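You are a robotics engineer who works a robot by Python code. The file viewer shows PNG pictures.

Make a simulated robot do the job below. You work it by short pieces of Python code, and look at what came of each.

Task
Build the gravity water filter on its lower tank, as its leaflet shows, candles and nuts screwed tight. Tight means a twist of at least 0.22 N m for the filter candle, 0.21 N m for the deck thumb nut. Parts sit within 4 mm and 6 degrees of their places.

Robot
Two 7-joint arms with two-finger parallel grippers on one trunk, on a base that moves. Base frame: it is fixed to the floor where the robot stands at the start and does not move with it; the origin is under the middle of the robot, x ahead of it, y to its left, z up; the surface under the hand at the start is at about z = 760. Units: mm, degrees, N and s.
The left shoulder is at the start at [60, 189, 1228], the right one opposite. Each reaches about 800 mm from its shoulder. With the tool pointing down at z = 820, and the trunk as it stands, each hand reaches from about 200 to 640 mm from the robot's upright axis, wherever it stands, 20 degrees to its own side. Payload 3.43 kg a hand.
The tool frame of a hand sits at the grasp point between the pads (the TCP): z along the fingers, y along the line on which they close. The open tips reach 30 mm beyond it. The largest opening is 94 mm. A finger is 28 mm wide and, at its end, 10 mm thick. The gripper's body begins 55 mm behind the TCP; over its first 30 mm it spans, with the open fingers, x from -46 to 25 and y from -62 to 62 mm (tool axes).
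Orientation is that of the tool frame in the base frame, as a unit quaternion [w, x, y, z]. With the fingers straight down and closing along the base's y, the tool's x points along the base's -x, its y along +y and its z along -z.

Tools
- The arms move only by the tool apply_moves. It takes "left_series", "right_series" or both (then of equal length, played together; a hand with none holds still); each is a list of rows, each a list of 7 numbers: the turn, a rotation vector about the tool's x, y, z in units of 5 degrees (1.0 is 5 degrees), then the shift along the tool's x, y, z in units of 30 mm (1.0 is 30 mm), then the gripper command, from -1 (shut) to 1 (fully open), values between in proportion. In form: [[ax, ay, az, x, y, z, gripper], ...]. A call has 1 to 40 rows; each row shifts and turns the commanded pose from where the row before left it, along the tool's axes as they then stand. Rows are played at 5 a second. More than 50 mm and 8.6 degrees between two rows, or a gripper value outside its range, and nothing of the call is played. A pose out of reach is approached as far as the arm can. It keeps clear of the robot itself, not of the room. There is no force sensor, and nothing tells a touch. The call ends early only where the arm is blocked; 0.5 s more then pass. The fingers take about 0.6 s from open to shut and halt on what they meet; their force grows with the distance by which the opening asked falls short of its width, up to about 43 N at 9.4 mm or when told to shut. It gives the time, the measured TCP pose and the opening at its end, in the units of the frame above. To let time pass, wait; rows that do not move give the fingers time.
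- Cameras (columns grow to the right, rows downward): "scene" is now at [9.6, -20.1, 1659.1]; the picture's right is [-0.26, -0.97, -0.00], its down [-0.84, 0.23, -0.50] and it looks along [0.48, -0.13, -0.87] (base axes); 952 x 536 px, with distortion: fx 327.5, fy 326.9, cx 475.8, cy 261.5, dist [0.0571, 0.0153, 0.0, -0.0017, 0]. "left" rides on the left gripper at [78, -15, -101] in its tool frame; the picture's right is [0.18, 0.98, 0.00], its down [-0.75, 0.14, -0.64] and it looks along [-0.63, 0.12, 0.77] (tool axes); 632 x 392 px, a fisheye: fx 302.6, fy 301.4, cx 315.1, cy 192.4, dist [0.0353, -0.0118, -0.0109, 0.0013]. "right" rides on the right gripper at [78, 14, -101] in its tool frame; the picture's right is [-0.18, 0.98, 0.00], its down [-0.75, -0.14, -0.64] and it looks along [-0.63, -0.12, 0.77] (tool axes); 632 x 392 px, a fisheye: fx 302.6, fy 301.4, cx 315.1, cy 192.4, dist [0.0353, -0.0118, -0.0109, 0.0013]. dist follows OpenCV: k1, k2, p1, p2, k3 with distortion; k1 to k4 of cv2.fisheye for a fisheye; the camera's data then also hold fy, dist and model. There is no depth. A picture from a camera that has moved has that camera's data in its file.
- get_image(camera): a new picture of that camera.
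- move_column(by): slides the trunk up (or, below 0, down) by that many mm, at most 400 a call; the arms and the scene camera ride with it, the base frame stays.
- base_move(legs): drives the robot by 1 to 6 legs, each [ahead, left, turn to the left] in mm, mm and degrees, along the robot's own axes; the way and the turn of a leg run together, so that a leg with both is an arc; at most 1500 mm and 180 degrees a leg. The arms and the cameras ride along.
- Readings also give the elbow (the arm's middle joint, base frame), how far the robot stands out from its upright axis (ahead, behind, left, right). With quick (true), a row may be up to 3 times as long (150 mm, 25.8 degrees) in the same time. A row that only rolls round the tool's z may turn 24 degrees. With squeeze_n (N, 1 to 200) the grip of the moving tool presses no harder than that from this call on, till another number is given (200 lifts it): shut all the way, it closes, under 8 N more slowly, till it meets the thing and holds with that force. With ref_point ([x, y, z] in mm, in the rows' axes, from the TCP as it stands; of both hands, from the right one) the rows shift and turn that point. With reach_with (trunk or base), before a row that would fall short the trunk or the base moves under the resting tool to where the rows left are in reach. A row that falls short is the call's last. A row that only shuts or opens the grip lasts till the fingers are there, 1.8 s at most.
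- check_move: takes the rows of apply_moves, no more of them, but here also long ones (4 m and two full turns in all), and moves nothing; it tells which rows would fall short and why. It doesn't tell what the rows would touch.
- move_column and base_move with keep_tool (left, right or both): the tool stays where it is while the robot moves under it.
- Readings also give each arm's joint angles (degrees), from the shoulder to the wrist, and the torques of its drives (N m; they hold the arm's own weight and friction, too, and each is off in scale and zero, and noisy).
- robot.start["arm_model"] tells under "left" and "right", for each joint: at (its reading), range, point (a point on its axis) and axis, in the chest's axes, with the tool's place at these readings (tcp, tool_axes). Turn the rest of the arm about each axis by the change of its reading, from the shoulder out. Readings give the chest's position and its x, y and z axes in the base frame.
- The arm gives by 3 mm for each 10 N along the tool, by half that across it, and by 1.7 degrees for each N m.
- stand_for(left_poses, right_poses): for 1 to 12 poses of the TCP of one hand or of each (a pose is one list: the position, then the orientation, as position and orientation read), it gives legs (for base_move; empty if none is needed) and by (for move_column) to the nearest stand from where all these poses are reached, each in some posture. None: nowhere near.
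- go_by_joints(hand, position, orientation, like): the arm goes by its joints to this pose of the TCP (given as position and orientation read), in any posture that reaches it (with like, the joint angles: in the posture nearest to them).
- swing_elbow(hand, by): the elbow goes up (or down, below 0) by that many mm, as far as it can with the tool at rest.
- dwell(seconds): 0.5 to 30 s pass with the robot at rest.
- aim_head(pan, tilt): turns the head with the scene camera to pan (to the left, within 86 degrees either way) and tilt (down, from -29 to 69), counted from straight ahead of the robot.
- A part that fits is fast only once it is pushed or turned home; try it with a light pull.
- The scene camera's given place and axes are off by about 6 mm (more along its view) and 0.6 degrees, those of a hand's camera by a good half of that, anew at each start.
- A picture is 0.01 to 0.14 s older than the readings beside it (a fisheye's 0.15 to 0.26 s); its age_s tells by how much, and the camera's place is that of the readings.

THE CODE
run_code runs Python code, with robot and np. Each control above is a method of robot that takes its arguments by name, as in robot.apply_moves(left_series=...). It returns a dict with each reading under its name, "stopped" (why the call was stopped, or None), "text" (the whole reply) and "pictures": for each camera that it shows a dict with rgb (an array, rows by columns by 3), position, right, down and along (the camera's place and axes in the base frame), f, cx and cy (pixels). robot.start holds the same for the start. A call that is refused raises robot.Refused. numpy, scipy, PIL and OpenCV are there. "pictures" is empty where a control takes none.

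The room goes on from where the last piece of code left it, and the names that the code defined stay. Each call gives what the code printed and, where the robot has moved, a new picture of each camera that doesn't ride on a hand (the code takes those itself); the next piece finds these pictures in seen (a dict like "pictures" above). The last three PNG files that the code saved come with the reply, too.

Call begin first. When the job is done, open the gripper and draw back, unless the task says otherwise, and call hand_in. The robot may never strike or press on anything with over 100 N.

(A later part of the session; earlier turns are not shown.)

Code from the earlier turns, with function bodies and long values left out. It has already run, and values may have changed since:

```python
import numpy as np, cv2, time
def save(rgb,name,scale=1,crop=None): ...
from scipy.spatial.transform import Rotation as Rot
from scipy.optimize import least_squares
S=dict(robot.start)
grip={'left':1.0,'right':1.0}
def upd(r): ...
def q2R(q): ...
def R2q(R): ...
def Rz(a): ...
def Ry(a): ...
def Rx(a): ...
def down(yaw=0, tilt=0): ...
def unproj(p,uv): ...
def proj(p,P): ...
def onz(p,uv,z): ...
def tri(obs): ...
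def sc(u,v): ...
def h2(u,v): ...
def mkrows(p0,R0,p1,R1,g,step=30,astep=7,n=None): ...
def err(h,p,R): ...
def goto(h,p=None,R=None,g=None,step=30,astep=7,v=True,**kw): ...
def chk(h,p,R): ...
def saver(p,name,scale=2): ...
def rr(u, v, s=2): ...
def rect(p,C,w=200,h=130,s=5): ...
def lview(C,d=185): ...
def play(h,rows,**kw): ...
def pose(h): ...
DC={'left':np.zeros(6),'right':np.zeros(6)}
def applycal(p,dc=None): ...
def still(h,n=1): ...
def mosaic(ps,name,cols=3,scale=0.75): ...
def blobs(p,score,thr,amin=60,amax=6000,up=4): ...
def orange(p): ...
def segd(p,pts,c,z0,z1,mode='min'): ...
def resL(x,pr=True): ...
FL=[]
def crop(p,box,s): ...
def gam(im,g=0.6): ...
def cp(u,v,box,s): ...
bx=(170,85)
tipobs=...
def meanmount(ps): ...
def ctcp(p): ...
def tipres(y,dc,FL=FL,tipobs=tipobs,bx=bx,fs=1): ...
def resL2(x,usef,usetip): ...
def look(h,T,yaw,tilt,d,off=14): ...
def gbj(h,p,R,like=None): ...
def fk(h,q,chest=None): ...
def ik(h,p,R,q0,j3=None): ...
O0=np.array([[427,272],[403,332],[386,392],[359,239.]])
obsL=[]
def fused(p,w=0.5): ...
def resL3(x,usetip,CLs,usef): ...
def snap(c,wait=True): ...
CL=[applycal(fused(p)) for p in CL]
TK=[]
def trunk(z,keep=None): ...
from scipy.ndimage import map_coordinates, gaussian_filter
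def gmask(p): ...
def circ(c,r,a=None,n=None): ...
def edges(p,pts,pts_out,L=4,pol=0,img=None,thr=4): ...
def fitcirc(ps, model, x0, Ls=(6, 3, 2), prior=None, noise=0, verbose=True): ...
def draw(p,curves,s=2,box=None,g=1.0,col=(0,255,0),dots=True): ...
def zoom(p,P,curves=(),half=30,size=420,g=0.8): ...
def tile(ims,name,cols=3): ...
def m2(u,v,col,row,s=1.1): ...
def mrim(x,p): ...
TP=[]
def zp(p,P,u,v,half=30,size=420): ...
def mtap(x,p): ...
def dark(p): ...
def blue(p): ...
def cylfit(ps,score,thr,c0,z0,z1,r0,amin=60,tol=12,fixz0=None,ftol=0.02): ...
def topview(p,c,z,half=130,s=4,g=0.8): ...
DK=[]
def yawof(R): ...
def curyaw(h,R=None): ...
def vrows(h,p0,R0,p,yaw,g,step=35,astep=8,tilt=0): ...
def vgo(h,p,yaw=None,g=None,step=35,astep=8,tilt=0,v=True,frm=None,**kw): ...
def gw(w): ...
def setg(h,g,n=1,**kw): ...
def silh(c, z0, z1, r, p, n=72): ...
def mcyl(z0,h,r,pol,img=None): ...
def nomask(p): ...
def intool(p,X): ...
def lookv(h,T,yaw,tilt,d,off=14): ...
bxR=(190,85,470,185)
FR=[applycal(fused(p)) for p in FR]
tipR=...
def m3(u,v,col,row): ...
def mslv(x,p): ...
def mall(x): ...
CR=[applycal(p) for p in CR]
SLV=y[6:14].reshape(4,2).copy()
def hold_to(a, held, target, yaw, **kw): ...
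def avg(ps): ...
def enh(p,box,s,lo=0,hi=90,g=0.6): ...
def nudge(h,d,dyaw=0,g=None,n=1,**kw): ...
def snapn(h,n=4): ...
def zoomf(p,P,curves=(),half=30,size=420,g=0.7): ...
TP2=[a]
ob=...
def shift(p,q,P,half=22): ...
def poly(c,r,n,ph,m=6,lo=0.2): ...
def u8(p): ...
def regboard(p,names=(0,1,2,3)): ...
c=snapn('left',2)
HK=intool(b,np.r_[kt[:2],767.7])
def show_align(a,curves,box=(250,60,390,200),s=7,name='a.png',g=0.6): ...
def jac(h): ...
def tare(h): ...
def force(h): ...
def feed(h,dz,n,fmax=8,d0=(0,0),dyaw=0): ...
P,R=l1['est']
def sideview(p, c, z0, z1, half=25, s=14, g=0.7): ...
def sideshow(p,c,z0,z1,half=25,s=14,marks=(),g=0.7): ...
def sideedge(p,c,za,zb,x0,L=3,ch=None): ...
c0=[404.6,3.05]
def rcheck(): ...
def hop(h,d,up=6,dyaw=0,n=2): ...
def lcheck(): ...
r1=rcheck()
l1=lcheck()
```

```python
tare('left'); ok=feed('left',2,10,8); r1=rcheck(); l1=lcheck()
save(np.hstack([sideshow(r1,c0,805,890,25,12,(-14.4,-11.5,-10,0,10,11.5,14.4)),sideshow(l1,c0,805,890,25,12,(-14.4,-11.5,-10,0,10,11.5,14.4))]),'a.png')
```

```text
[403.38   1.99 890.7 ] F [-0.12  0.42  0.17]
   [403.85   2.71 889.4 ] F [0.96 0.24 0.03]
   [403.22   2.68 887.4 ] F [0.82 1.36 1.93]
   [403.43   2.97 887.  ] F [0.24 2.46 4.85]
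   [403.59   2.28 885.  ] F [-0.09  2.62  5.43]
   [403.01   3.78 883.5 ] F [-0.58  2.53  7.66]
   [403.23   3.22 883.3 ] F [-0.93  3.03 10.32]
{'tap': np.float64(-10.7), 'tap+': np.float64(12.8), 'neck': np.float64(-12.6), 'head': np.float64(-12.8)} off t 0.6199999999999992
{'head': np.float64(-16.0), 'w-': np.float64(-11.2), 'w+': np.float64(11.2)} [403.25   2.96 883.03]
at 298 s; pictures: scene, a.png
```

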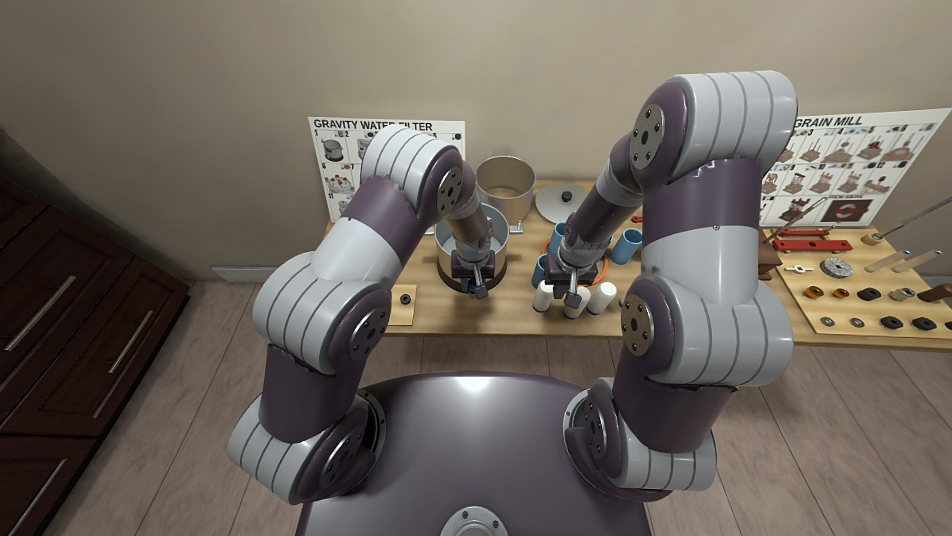

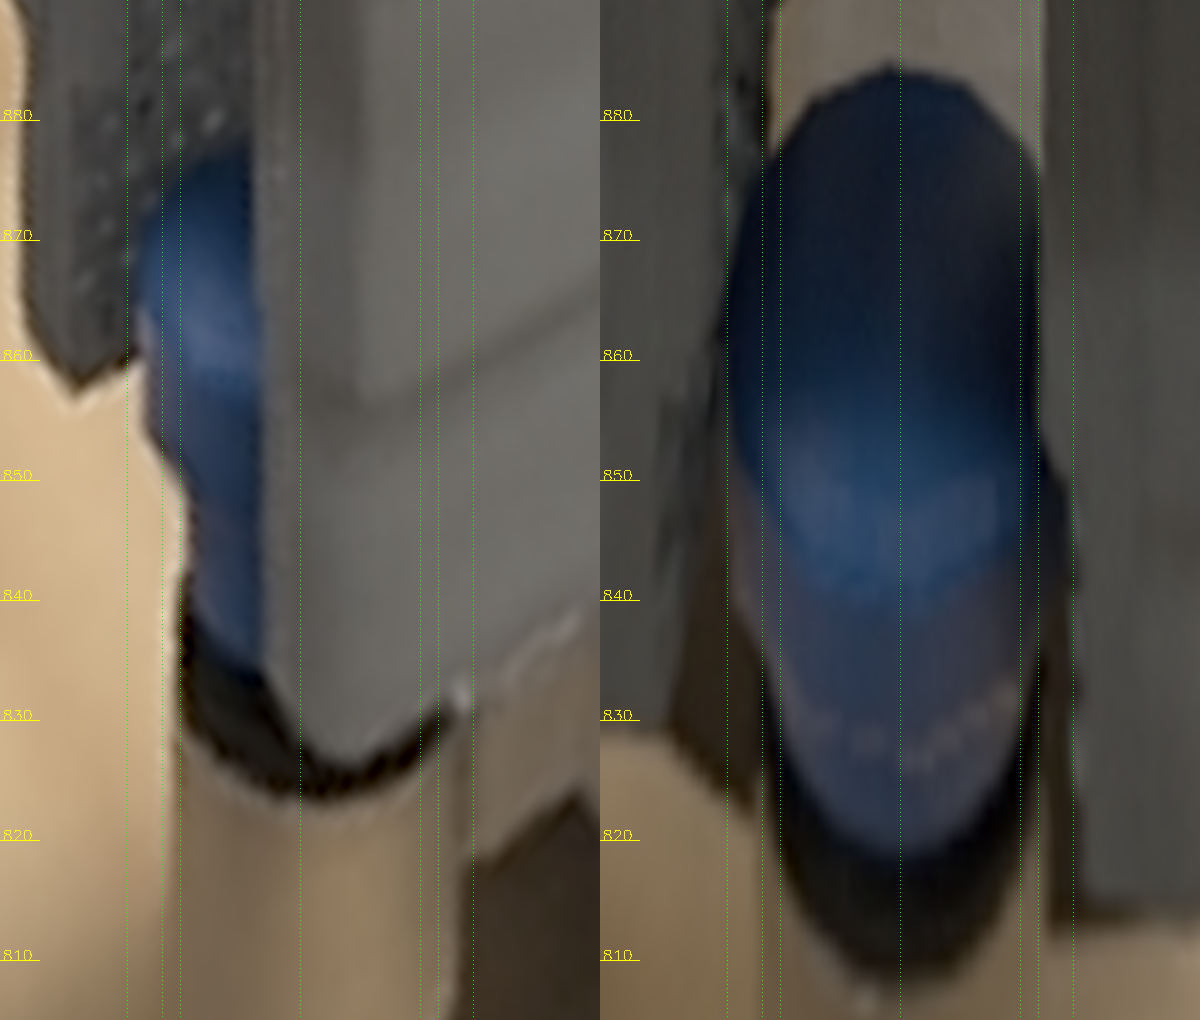

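```python
r_prev=r1
ok=feed('left',2,6,24,(0,0.4)); r1=snapn('right',3); l1=snapn('left',3); print(l1['est'][0], 'tap shift px',shift(r_prev,r1,[404,3,815],10))
save(np.hstack([sideshow(r1,c0,805,890,25,12,(-11.5,0,11.5)),sideshow(l1,c0,805,890,25,12,(-11.5,0,11.5))]),'a.png')
```

```text
[403.47   3.42 881.9 ] F [-1.58  0.41  8.74]
   [403.24   2.9  879.6 ] F [-1.19 -0.38  9.81]
   [403.28   2.81 879.5 ] F [-2.47  0.35 15.76]
   [403.28   2.81 879.4 ] F [-3.19  1.22 22.3 ]
   [403.19   2.77 879.3 ] F [-3.33  2.2  27.04]
[402.78   2.86 879.11] tap shift px [-0.48 -0.13]
at 302 s; pictures: scene, a.png
```

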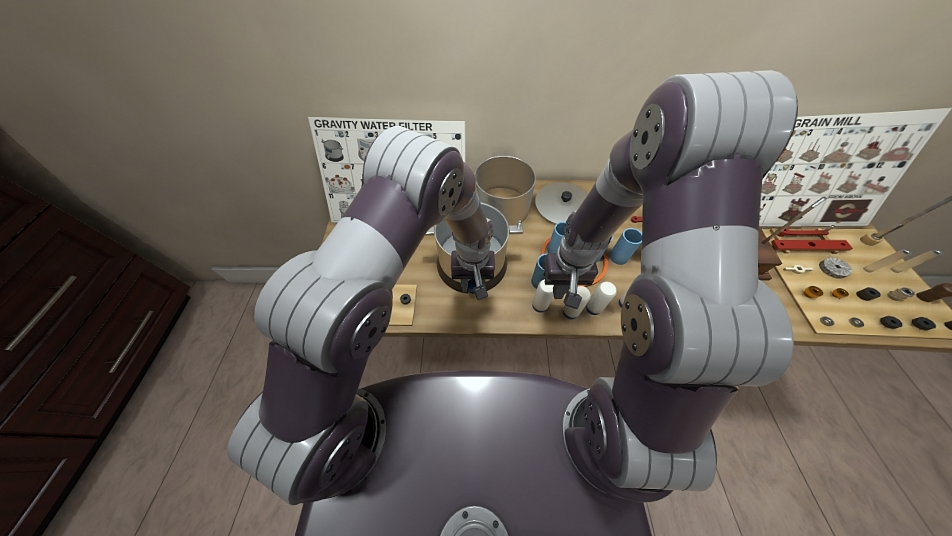

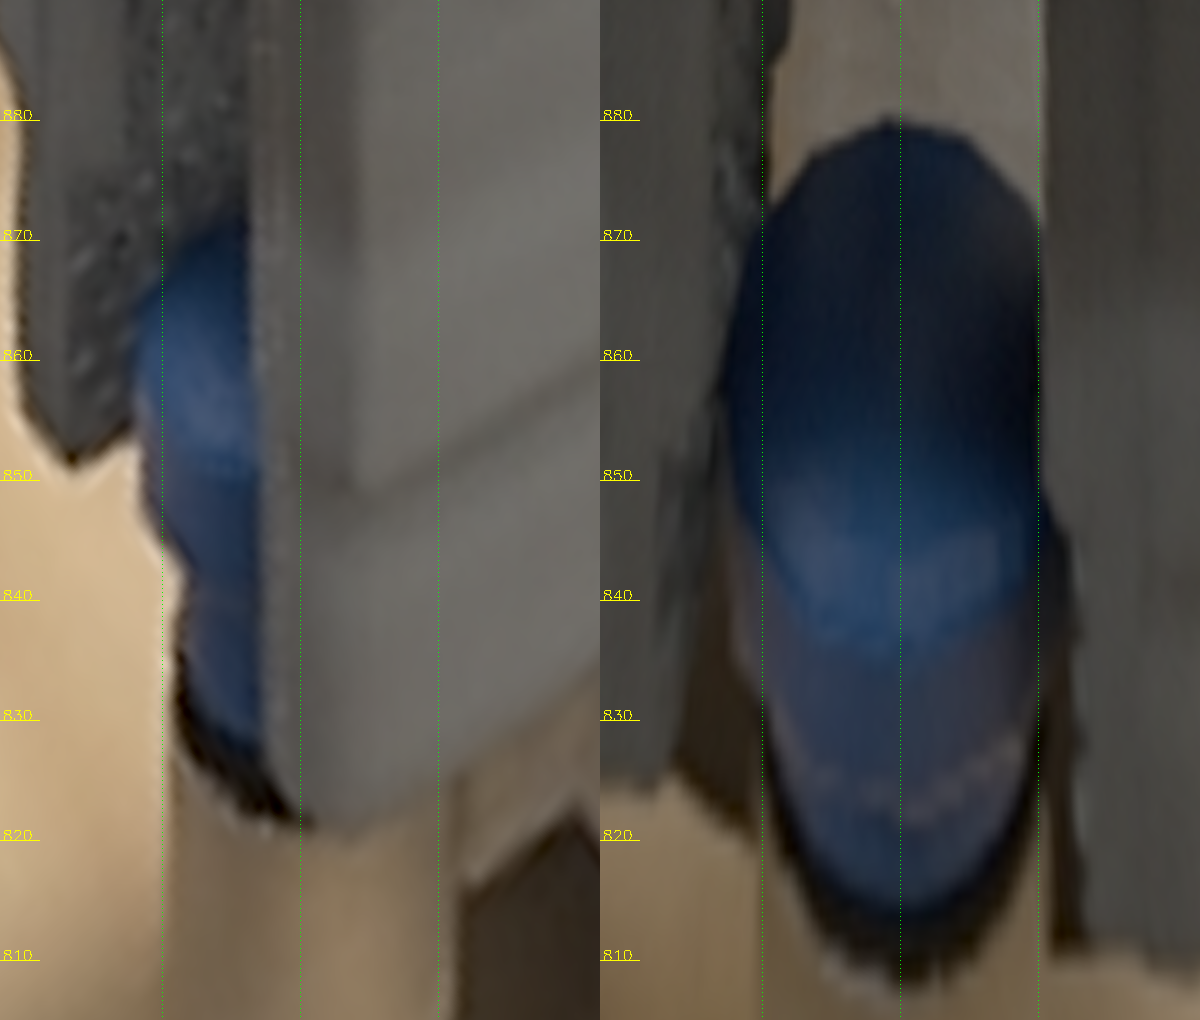

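```python
print(shift(c,l1,c['est'][0]+c['est'][1]@np.array([0,0,18]),14) if False else '')
for i in range(6):
    nudge('left',[0,0,2],n=1); F=force('left'); print(pose('left')[0],F)
    if F[2]<-1.5: break
nudge('left',[0,0,-3],n=1); print(pose('left')[0],force('left'))
setg('left',gw(45),squeeze_n=200); nudge('left',[0,0,30],n=3)
a=snapn('left',3); r1=snapn('right',3)
save(np.hstack([sideshow(r1,c0,805,890,25,12,(-11.5,0,11.5)),sideshow(a,c0,805,890,25,12,(-11.5,0,11.5))]),'a.png')
```

```text
[403.28   2.81 879.3 ] [-1.7   1.54 18.4 ]
[403.28   2.81 879.3 ] [-1.25  0.53 13.36]
[403.37   2.84 879.3 ] [-0.59  0.55  7.65]
[403.37   2.84 879.4 ] [-0.37 -0.99  2.58]
[403.37   2.84 879.4 ] [ 0.37 -1.39 -1.06]
[403.37   2.84 879.5 ] [ 1.82 -2.   -8.26]
[403.28   2.81 879.5 ] [-0.01 -1.56  1.36]
at 308 s; pictures: scene, a.png
```

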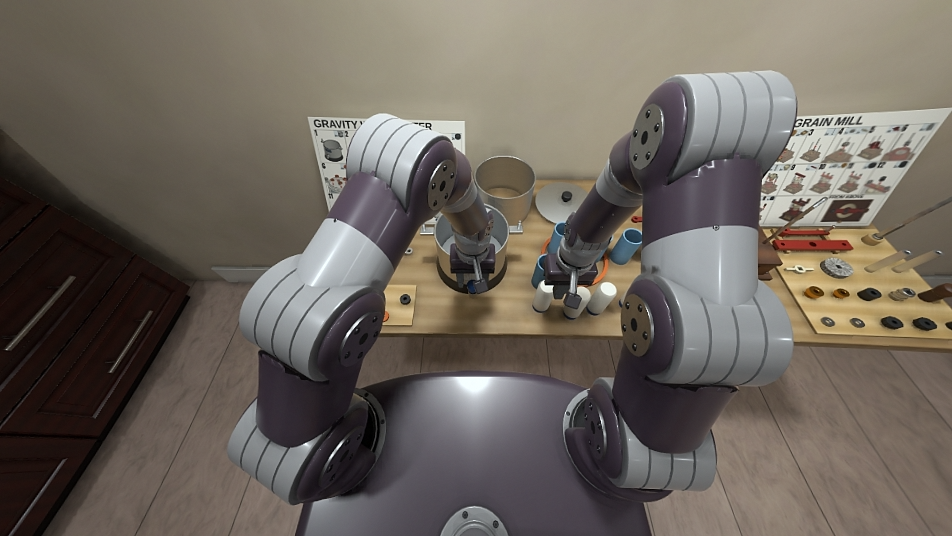

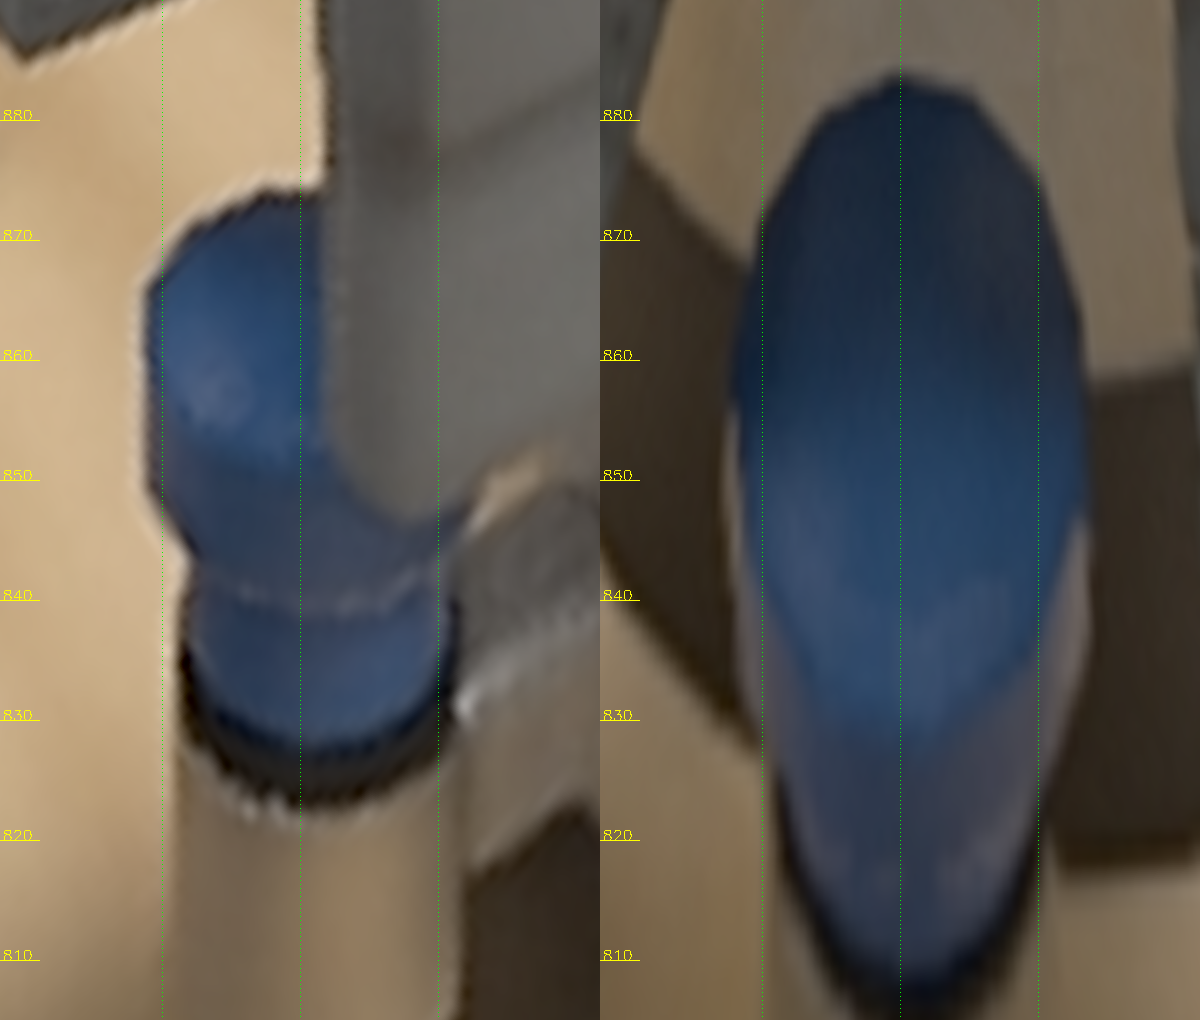

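```python
def tipres2(y,dc,F,tob,bx_):
    o=[]
    for i,sg,uv in tob:
        p=applycal(F[i],dc); P,R=ctcp(p)
        o.append(proj(p,P+R@np.array([y[0],y[1]+sg*(p['w']/2+y[3]),y[2]]))[0]-cp(*uv,bx_,5))
    return np.concatenate(o)
def resL4(x,usetip,rotn):
    dc=x[:6]; C=x[6:14].reshape(4,2); z0,z1,ro=x[14:17]; tip=x[17:21]; nz=x[21:].reshape(-1,6); out=[]
    ps=[]
    for p,n in zip(CL,nz):
        q=applycal(p,dc+np.r_[0,0,0,n[3:]]); q['position']=q['position']+n[:3]; ps.append(q)
    for i,k,b in obsL:
        rng=np.linalg.norm(ps[i]['position']-np.r_[C[k],(z0+z1)/2])
        out.append((segd(ps[i],b['pts'][::len(b['pts'])//16][:16],C[k],z0,z1)-ro)/rng*302/0.4)
    out.append(dc[:3]/3.5); out.append(dc[3:]/0.4)
    out.append(tipres2(tip,dc,FL,tipobs,bx)/0.4); out.append((tip[1:3]-[0,30])/(np.array([.1,.3]) if usetip else 100)); out.append(nz[:,:3].ravel()/0.45); out.append(nz[:,3:].ravel()/rotn)
    return np.concatenate(out)
for usetip,rotn in [(0,0.005),(0,0.1),(1,0.005),(1,0.1)]:
    sol=least_squares(resL4,np.r_[np.zeros(6),O0.ravel(),766,771,16,14,0,30,0,np.zeros(6*len(CL))],args=(usetip,rotn)); y=sol.x
    print(usetip,rotn,'cost',sol.cost.round(1),y[:6],y[6:14],y[14:21],'noise',y[21:].reshape(-1,6).std(0)); print('  sd',np.sqrt(np.diag(np.linalg.inv(sol.jac.T@sol.jac)))[:21])
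for dc in (DC['right'],):
    s_=least_squares(lambda t:tipres2(t,dc,FR,tipR,bxR),[14,0,30,0]); print('right tip',s_.x,s_.fun)
```

```text
0 0.005 cost 183.0 [ 1.78  1.94 -2.3  -0.07  0.11 -0.22] [427.01 273.15 403.4  332.48 386.71 391.44 360.22 239.8 ] [768.66 773.5   15.65  13.33   0.16  30.94   0.87] noise [0.43 0.41 0.36 0.   0.   0.  ]
  sd [0.35 0.52 0.86 0.07 0.1  0.09 0.18 0.23 0.11 0.12 0.18 0.28 0.25 0.35 0.42 0.42 0.06 0.5  0.19 1.25 0.21]
0 0.1 cost 169.2 [ 1.94  1.91 -1.89 -0.02  0.04 -0.17] [426.89 273.13 403.37 332.42 386.78 391.32 360.08 239.93] [768.55 773.37  15.63  13.19   0.19  31.32   0.87] noise [0.26 0.26 0.34 0.04 0.05 0.04]
  sd [0.38 0.6  0.97 0.09 0.11 0.1  0.22 0.27 0.15 0.15 0.21 0.32 0.3  0.4  0.54 0.54 0.07 0.52 0.21 1.35 0.21]
1 0.005 cost 183.5 [ 1.68  2.09 -2.68 -0.07  0.13 -0.21] [427.05 273.06 403.41 332.47 386.7  391.53 360.17 239.67] [768.74 773.58  15.67  13.67   0.03  30.04   0.75] noise [0.43 0.4  0.37 0.   0.   0.  ]
  sd [0.27 0.4  0.6  0.07 0.09 0.09 0.17 0.2  0.11 0.11 0.17 0.22 0.24 0.29 0.4  0.4  0.05 0.26 0.09 0.29 0.16]
1 0.1 cost 169.8 [ 1.82  2.2  -2.52 -0.03  0.06 -0.16] [426.95 272.98 403.39 332.41 386.76 391.45 360.   239.72] [768.71 773.54  15.66  13.63   0.03  30.05   0.73] noise [0.27 0.25 0.35 0.04 0.05 0.04]
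  sd [0.3  0.45 0.63 0.09 0.11 0.1  0.21 0.23 0.15 0.14 0.21 0.25 0.28 0.33 0.5  0.5  0.05 0.3  0.09 0.29 0.17]
right tip [12.8   0.02 31.99  0.64] [-0.15  0.17  0.01 -0.19  0.35  0.21 -0.16 -0.39 -0.31 -0.16 -0.06  0.14  0.35  0.23]
at 308 s; pictures: none, as the robot has not moved
```

```python
DC['left']=np.array([1.75,2.15,-2.6,-0.05,0.10,-0.19])
def recal(L):
    for i,p in enumerate(L):
        q=applycal(p); q.pop('mask',None); q['est']=ctcp(q); L[i]=q
for L in (CL,TK,TP,TP2,DK): recal(L)
y=np.r_[DC['right'],SLV.ravel(),863.4,22.9,13.5,0,30,0.7,np.zeros(3*len(CR))]
def views(y):
    ps=[]
    for p,n in zip(CR,y[20:].reshape(-1,3)):
        q=applycal(p,y[:6]); q['position']=q['position']+n; ps.append(q)
    return ps
for L in (4,2):
    ps=views(y); E=[[edges(p,m[0],m[1],L,1,thr=10) for m in mall(y[6:16])] for p in ps]
    def f(y):
        o=[];M=mall(y[6:16])
        for p,Ei in zip(views(y),E):
            for m,(e,n,ok) in zip(M,Ei): o.append((((proj(p,m[0])-e)*n).sum(1))[ok]/0.5)
        o.append(y[:3]/3.5);o.append(y[3:6]/0.4);o.append(y[20:]/0.45)
        o.append(tipres2(y[16:20],y[:6],FR,tipR,bxR)/0.4); o.append((y[16:19]-[13.65,0,30])/np.array([.3,.1,.3]))
        return np.concatenate(o)
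    sol=least_squares(f,y,loss='soft_l1'); y=sol.x
print(y[:20]); DC['right']=y[:6].copy(); recal(CR); SLV=y[6:14].reshape(4,2).copy(); SLVZ=y[14]
xs=fitcirc([TK[1],TK[2],TK[5],TK[6]]+TP[:2],lambda x,p:[(m[0]+x,m[1]+x,1) for m in mall(y[6:16])],[0,0,0],(4,2),noise=0.45)
xr=fitcirc(TK[2:],mrim,[534.2,5.4,917,91.75],(6,3,2),noise=0.45); print(fitcirc.nz)
ob=[(p,uv) for p,(_,uv) in zip(TP2,ob)]; print(tri(ob))
```

```text
[  -2.6     1.68   -6.19   -0.01   -0.26    0.03  470.37 -190.98  578.54 -249.99  559.15 -350.23  554.37 -430.62  863.86   23.05   13.33    0.03   29.96
    0.56]
fit [-1.91  0.31  0.28] n 538 med px 0.18 inl 0.99
fit [534.05   5.19 916.78  92.14] n 516 med px 0.36 inl 0.76
[[ 0.18  0.36 -0.34]
 [ 0.12 -0.07  1.76]
 [ 1.75 -1.64 -1.13]
 [-0.56  2.43  1.67]
 [-0.05  0.99  0.57]
 [ 2.08 -0.42 -0.01]
 [-0.57 -0.16 -0.25]]
(array([404.65,   2.99, 851.27]), [0.12066966583788262, 0.19361245808683658, 1.279867871667503, 0.9937972024013113, 0.6442052861732149, 0.22399700409334017, 0.09202081410872698, 0.3639468073856608])
at 308 s; pictures: none, as the robot has not moved
```

```python
vgo('right',[400,-300,960],0,g=1,v=False)
vgo('left',[400,10,960],0,g=gw(18),v=False)
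trunk(1250)
SV=[]
for p,yaw in [([534,5,1020],0),([534,5,990],0),([534,5,1000],-25),([534,5,1000],25),([534,90,1000],-60),([534,124,1000],0),([520,124,1000],70),([510,-80,1000],20),([510,-80,1000],-70)]:
    try: vgo('left',p,yaw); SV.append(snapn('left',2))
    except Exception as e: print(e)
mosaic([u8(p) for p in SV],'a.png',3,0.75)
```

```text
trunk 1249.7 None [ 399.89    9.97 1048.  ] [ 401.77 -301.33 1048.2 ]
left at [ 533.88    3.02 1020.2 ] err [-0.12 -1.98  0.2 ] [ 0.11  0.02 -0.2 ] w 18.4 j [-21.1, 54.9, 6.1, 72.5, -0.1, 46.4, 21.1]
left at [533.26   6.86 989.7 ] err [-0.74  1.86 -0.3 ] [ 0.2   0.15 -0.2 ] w 18.4 j [-20.9, 58.0, 7.3, 71.3, -0.1, 43.4, 21.0]
left at [533.88   4.96 999.7 ] err [-0.12 -0.04 -0.3 ] [-0.23 -0.11  0.1 ] w 18.4 j [-21.0, 56.7, 7.3, 71.4, 0.2, 44.3, -3.9]
left at [ 533.47    4.37 1002.1 ] err [-0.53 -0.63  2.1 ] [-0.15  0.06  0.24] w 18.4 j [-21.0, 56.3, 7.9, 71.1, 0.2, 44.6, 46.2]
left at [535.22  91.05 998.8 ] err [ 1.22  1.05 -1.2 ] [-0.4  -0.1  -0.49] w 18.4 j [-11.3, 51.1, 11.9, 77.0, 0.6, 39.7, -49.3]
left at [ 533.6   122.89 1000.2 ] err [-0.4  -1.11  0.2 ] [0.18 0.27 0.38] w 18.4 j [-7.7, 49.7, 13.1, 77.9, -0.4, 39.4, 8.6]
left at [ 521.13  124.96 1001.9 ] err [1.13 0.96 1.9 ] [ 0.08 -0.08  0.18] w 18.4 j [-7.7, 46.5, 15.5, 81.2, -0.2, 36.7, 78.3]
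left at [507.62 -80.64 999.3 ] err [-2.38 -0.64 -0.7 ] [-0.11 -0.04 -0.03] w 18.4 j [-30.8, 58.3, 9.3, 64.6, 0.2, 47.7, 50.8]
left at [ 511.39  -78.76 1002.1 ] err [1.39 1.24 2.1 ] [ 0.16 -0.2   0.19] w 18.4 j [-30.7, 58.3, 9.8, 63.4, -0.2, 48.3, -38.9]
at 333 s; pictures: scene, a.png
```

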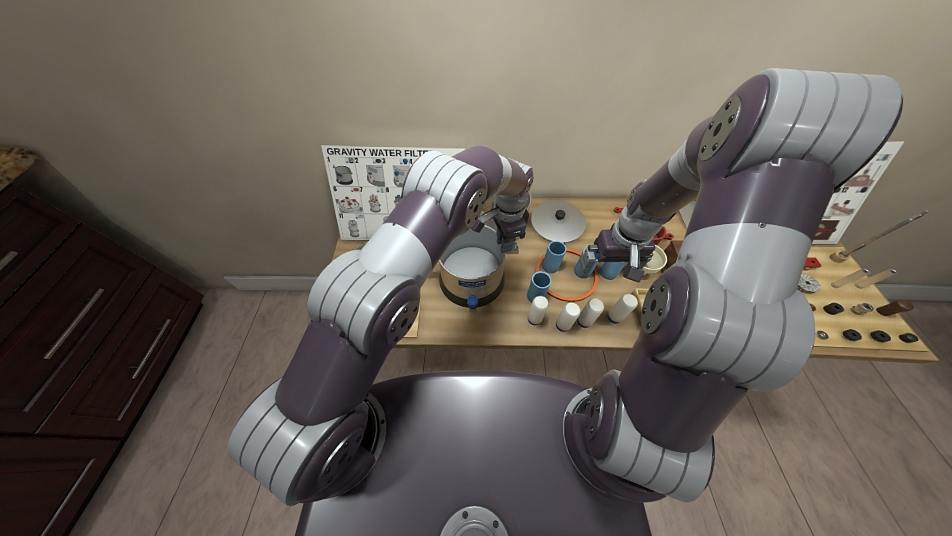

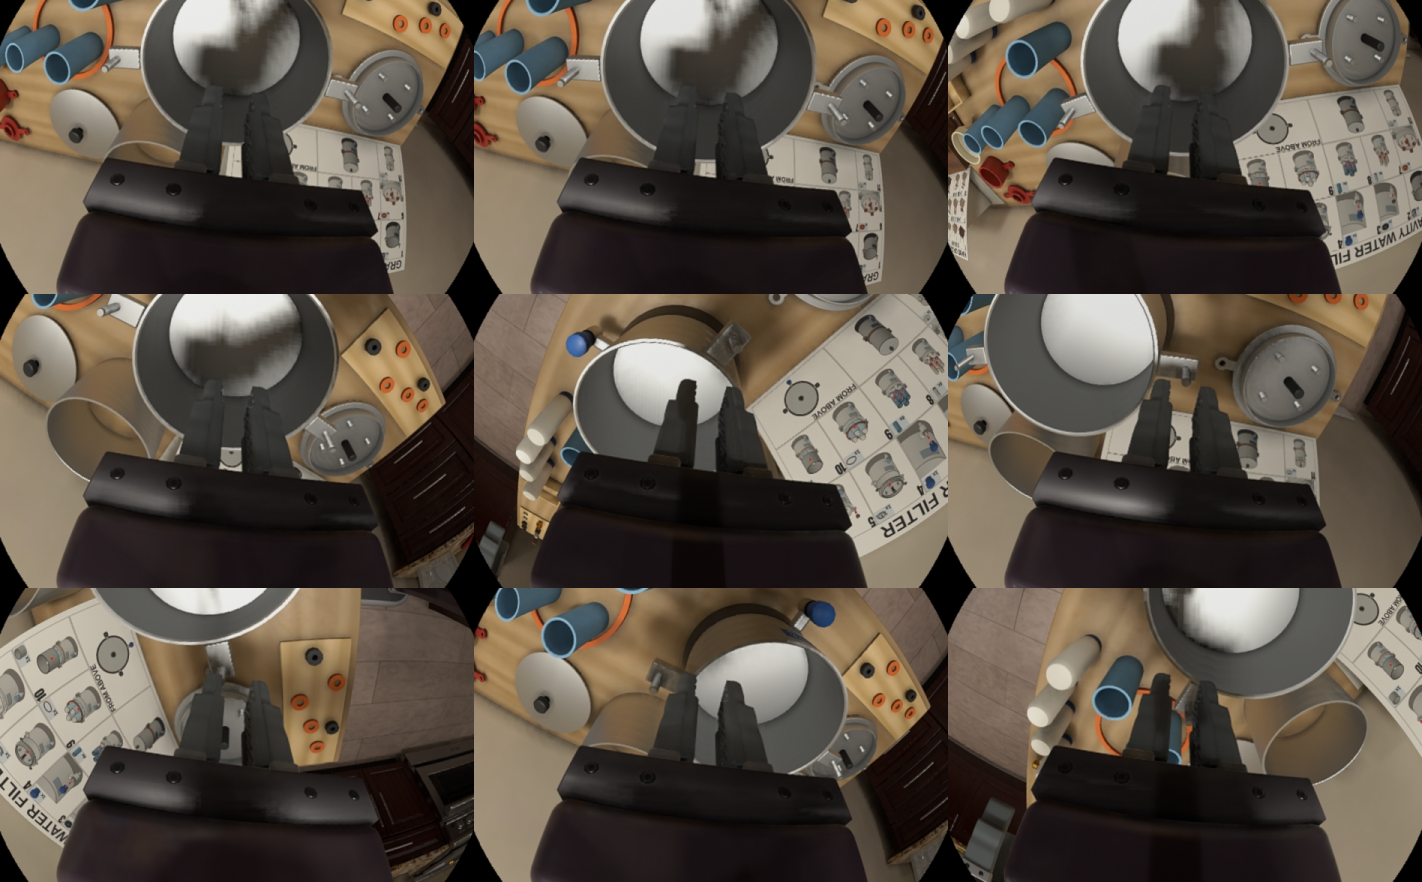

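```python
ZL=[531.5,125,938]; ZR=[537,-114,938]
VL=[SV[0],SV[1],SV[2],SV[3],SV[4],SV[5],TK[3],TK[7],TP[2]]
VR=[SV[0],SV[1],SV[2],SV[3],SV[5],SV[7],TK[5],TK[1],TP[3]]
tile([zoomf(p,ZL,half=30,size=450,g=0.8) for p in VL],'a.png',3); tile([zoomf(p,ZR,half=30,size=450,g=0.8) for p in VR],'b.png',3)
```

```text
at 333 s; pictures: a.png, b.png
```

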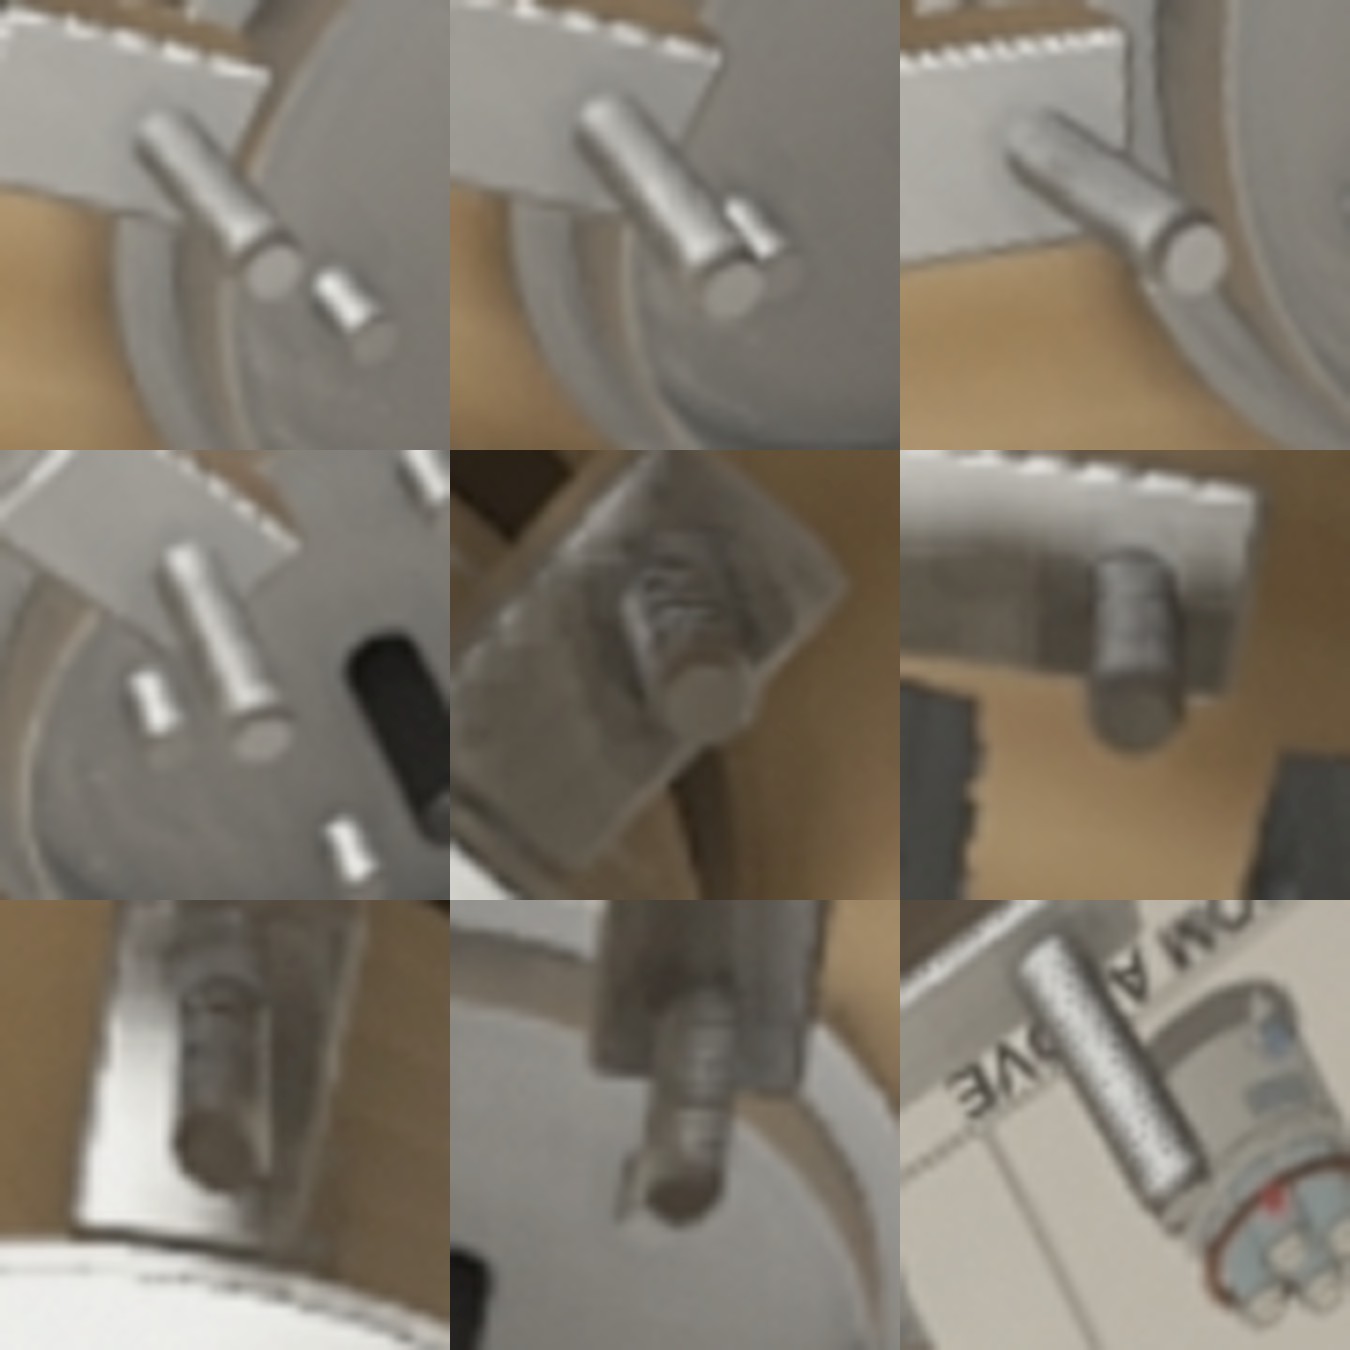

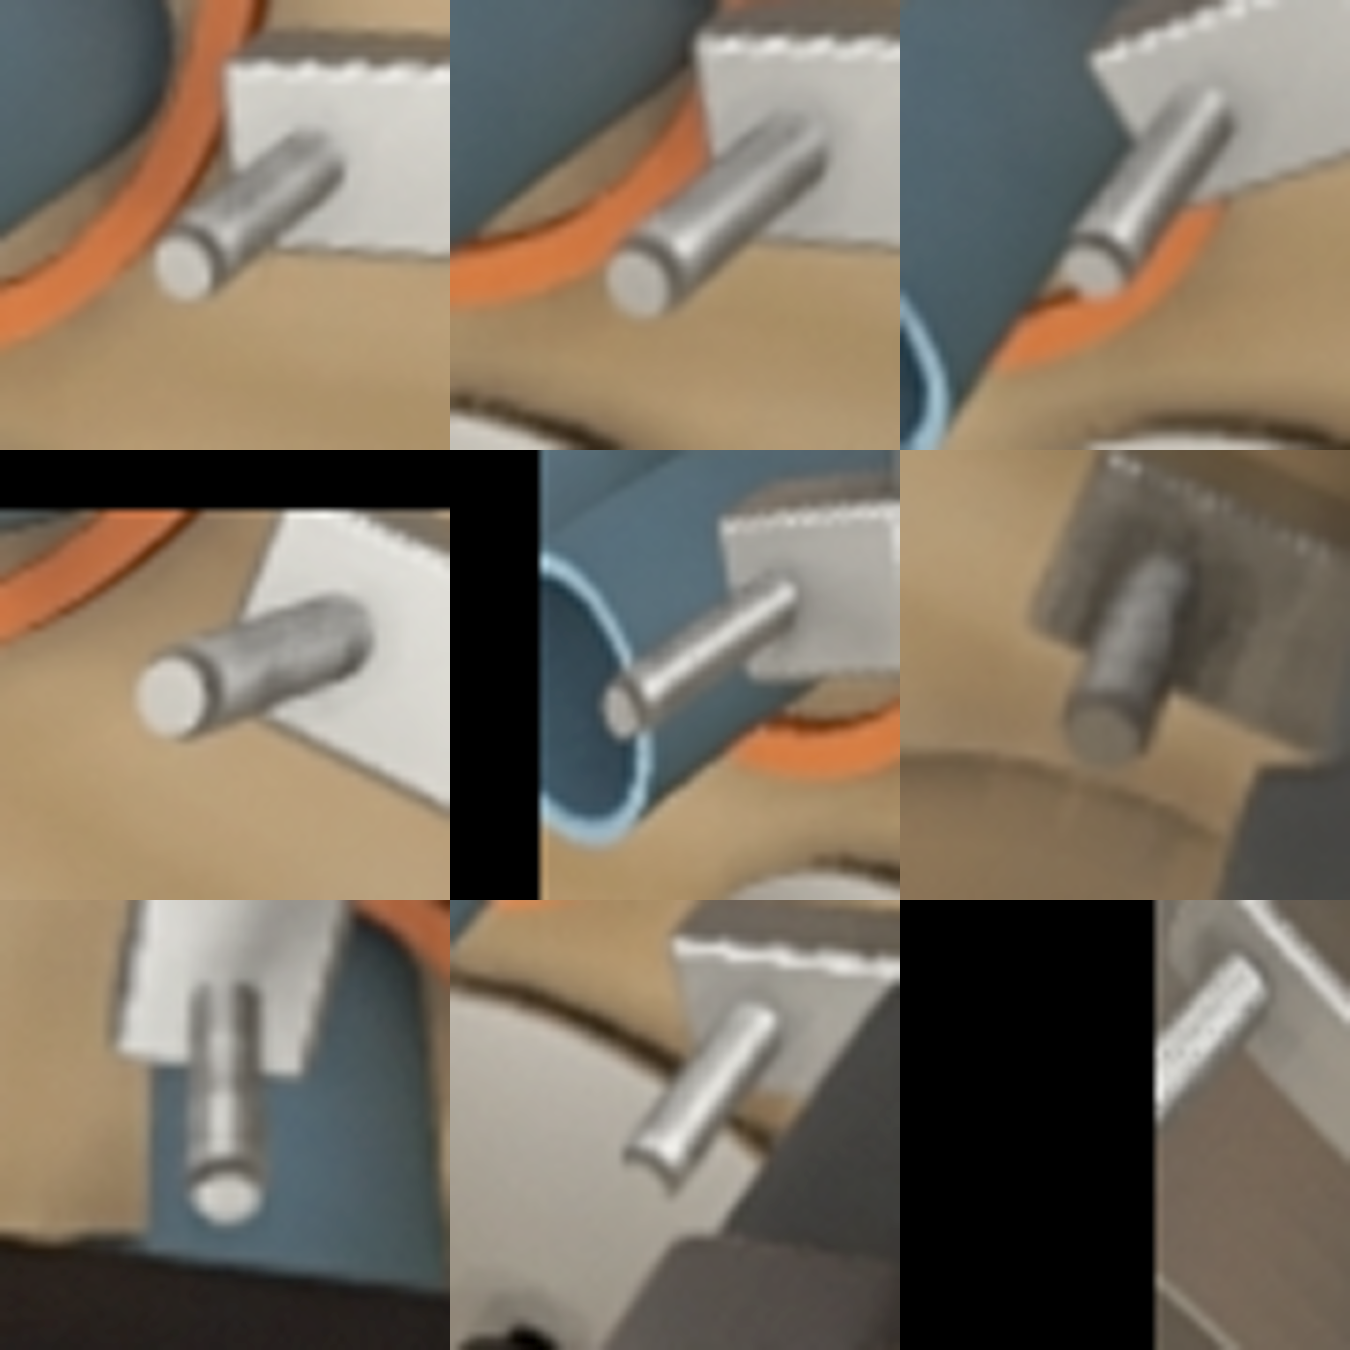

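```python
def trin(ob,sig=0.45):
    # triangulation with weights for pose noise
    X,_=tri(ob)
    def f(x): return np.concatenate([(proj(p,x)[0]-uv)/np.hypot(0.3,sig*302/np.linalg.norm(x-p['position'])) for p,uv in ob])
    s=least_squares(f,X,loss='soft_l1'); print(s.x,'res',np.round([np.linalg.norm(proj(p,s.x)[0]-uv) for p,uv in ob],1),'sd',np.sqrt(np.diag(np.linalg.inv(s.jac.T@s.jac)))); return s.x
obL=[(p,zp(p,ZL,*uv,30,450)) for p,uv in zip(VL,[(271,274),(733,293),(1195,260),(261,739),(707,701),(1136,716),(217,1155),(680,1192)])]
obR=[(p,zp(p,ZR,*uv,30,450)) for p,uv in zip(VR,[(184,267),(639,283),(1093,274),(171,697),(621,711),(1106,733),(226,1197),(648,1178)])]
STL=trin(obL); STR=trin(obR); print((STL+STR)/2,np.linalg.norm(STL-STR),np.degrees(np.arctan2(-(STL-STR)[0],(STL-STR)[1])))
trin([(VL[i],zp(VL[i],ZL,*uv,30,450)) for i,uv in [(0,(163,134)),(1,(605,120)),(2,(1037,140)),(3,(183,562)),(5,(1137,578)),(8,(1045,955))]])
EL=[571.5,432,773]; ER=[567.8,194,773]
WL=[DK[0],DK[1],DK[4],CL[6],CL[18],CL[2]]; WR=[DK[0],DK[1],DK[2],DK[3],CL[20],SV[5]]
tile([zoomf(p,EL,half=20,size=440,g=0.8) for p in WL]+[zoomf(p,ER,half=20,size=440,g=0.8) for p in WR],'a.png',3)
```

```text
[531.24 126.34 946.28] res [0.5 1.9 0.5 0.7 1.1 1.6 1.5 1.6] sd [0.35 0.37 0.56]
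[ 536.77 -113.76  946.92] res [0.2 2.3 0.5 0.8 0.8 0.3 0.6 0.7] sd [0.34 0.4  0.58]
[534.     6.29 946.6 ] 240.1696424961343 1.3199826127660603
[530.76 126.   918.65] res [0.5 1.  0.9 0.7 0.7 1. ] sd [0.43 0.32 0.51]
at 333 s; pictures: a.png
```

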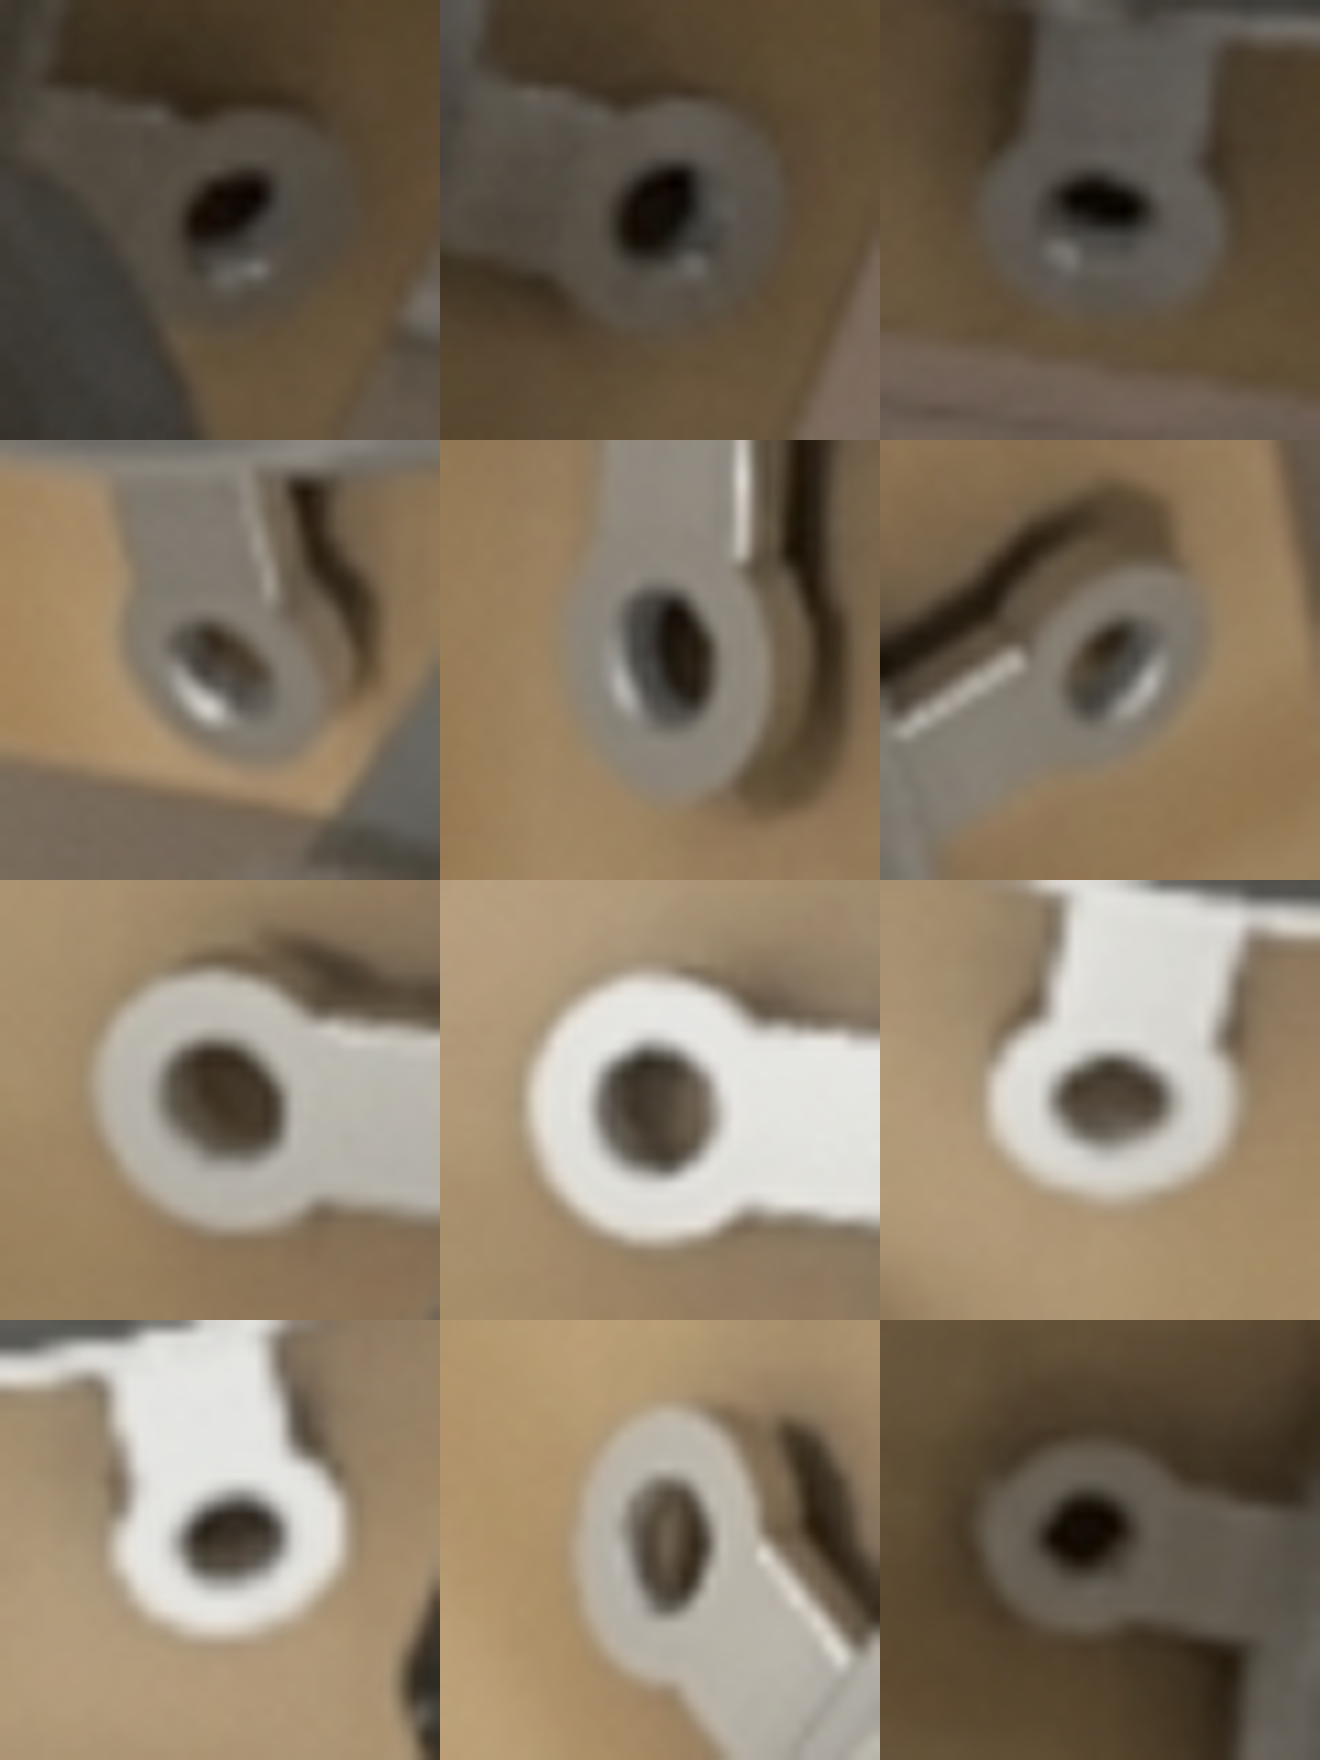

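```python
eL=trin([(p,zp(p,EL,*uv,20,440)) for p,uv in zip(WL,[(235,226),(672,217),(1100,226),(222,673),(662,660),(1116,671)])])
eR=trin([(p,zp(p,ER,*uv,20,440)) for p,uv in zip(WR,[(222,1101),(657,1109),(1111,1101),(232,1539),(668,1545),(1088,1535)])])
dyaw=np.degrees(np.arctan2(-(eL-eR)[0],(eL-eR)[1])); print((eL+eR)/2,np.linalg.norm(eL-eR),dyaw)
vgo('left',[520,150,1010],0,g=gw(34),v=False)
vgo('left',[550,310,960],0,v=False)
trunk(1170)
print(ik('left',np.array([570,313,812.]),down(0),S['left_joint angles']))
vgo('left',[569.8,313.3,862],dyaw)
a=snapn('left',2); print(a['est'][0]); save(draw(u8(a),[circ(eL,6)[::6],circ(eR,6)[::6],circ([569.7,313.3,817.5],9)[::5]],2.2,(0,0,632,260),0.8),'a.png')
```

```text
[571.16 432.07 773.74] res [0.5 0.4 0.4 0.2 0.5 0.4] sd [0.47 0.46 0.68]
[568.32 192.89 771.4 ] res [0.4 0.2 0.4 0.3 0.8 0.5] sd [0.32 0.44 0.74]
[569.74 312.48 772.57] 239.21050218148963 -0.6804109850710338
trunk 1169.9 None [551.14 310.75 880.5 ] [ 400.78 -299.03  968.4 ]
(array([ 13.68,  74.99,   9.3 ,  52.94,  -0.09,  42.72, -13.44]), np.float64(6.934897101018578e-12))
left at [570.32 312.97 861.2 ] err [ 0.52 -0.33 -0.8 ] [ 0.04 -0.23 -0.11] w 34.5 j [14.1, 67.6, 7.1, 61.6, 0.1, 43.3, -14.7]
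[569.75 313.37 861.48]
at 340 s; pictures: scene, a.png
```

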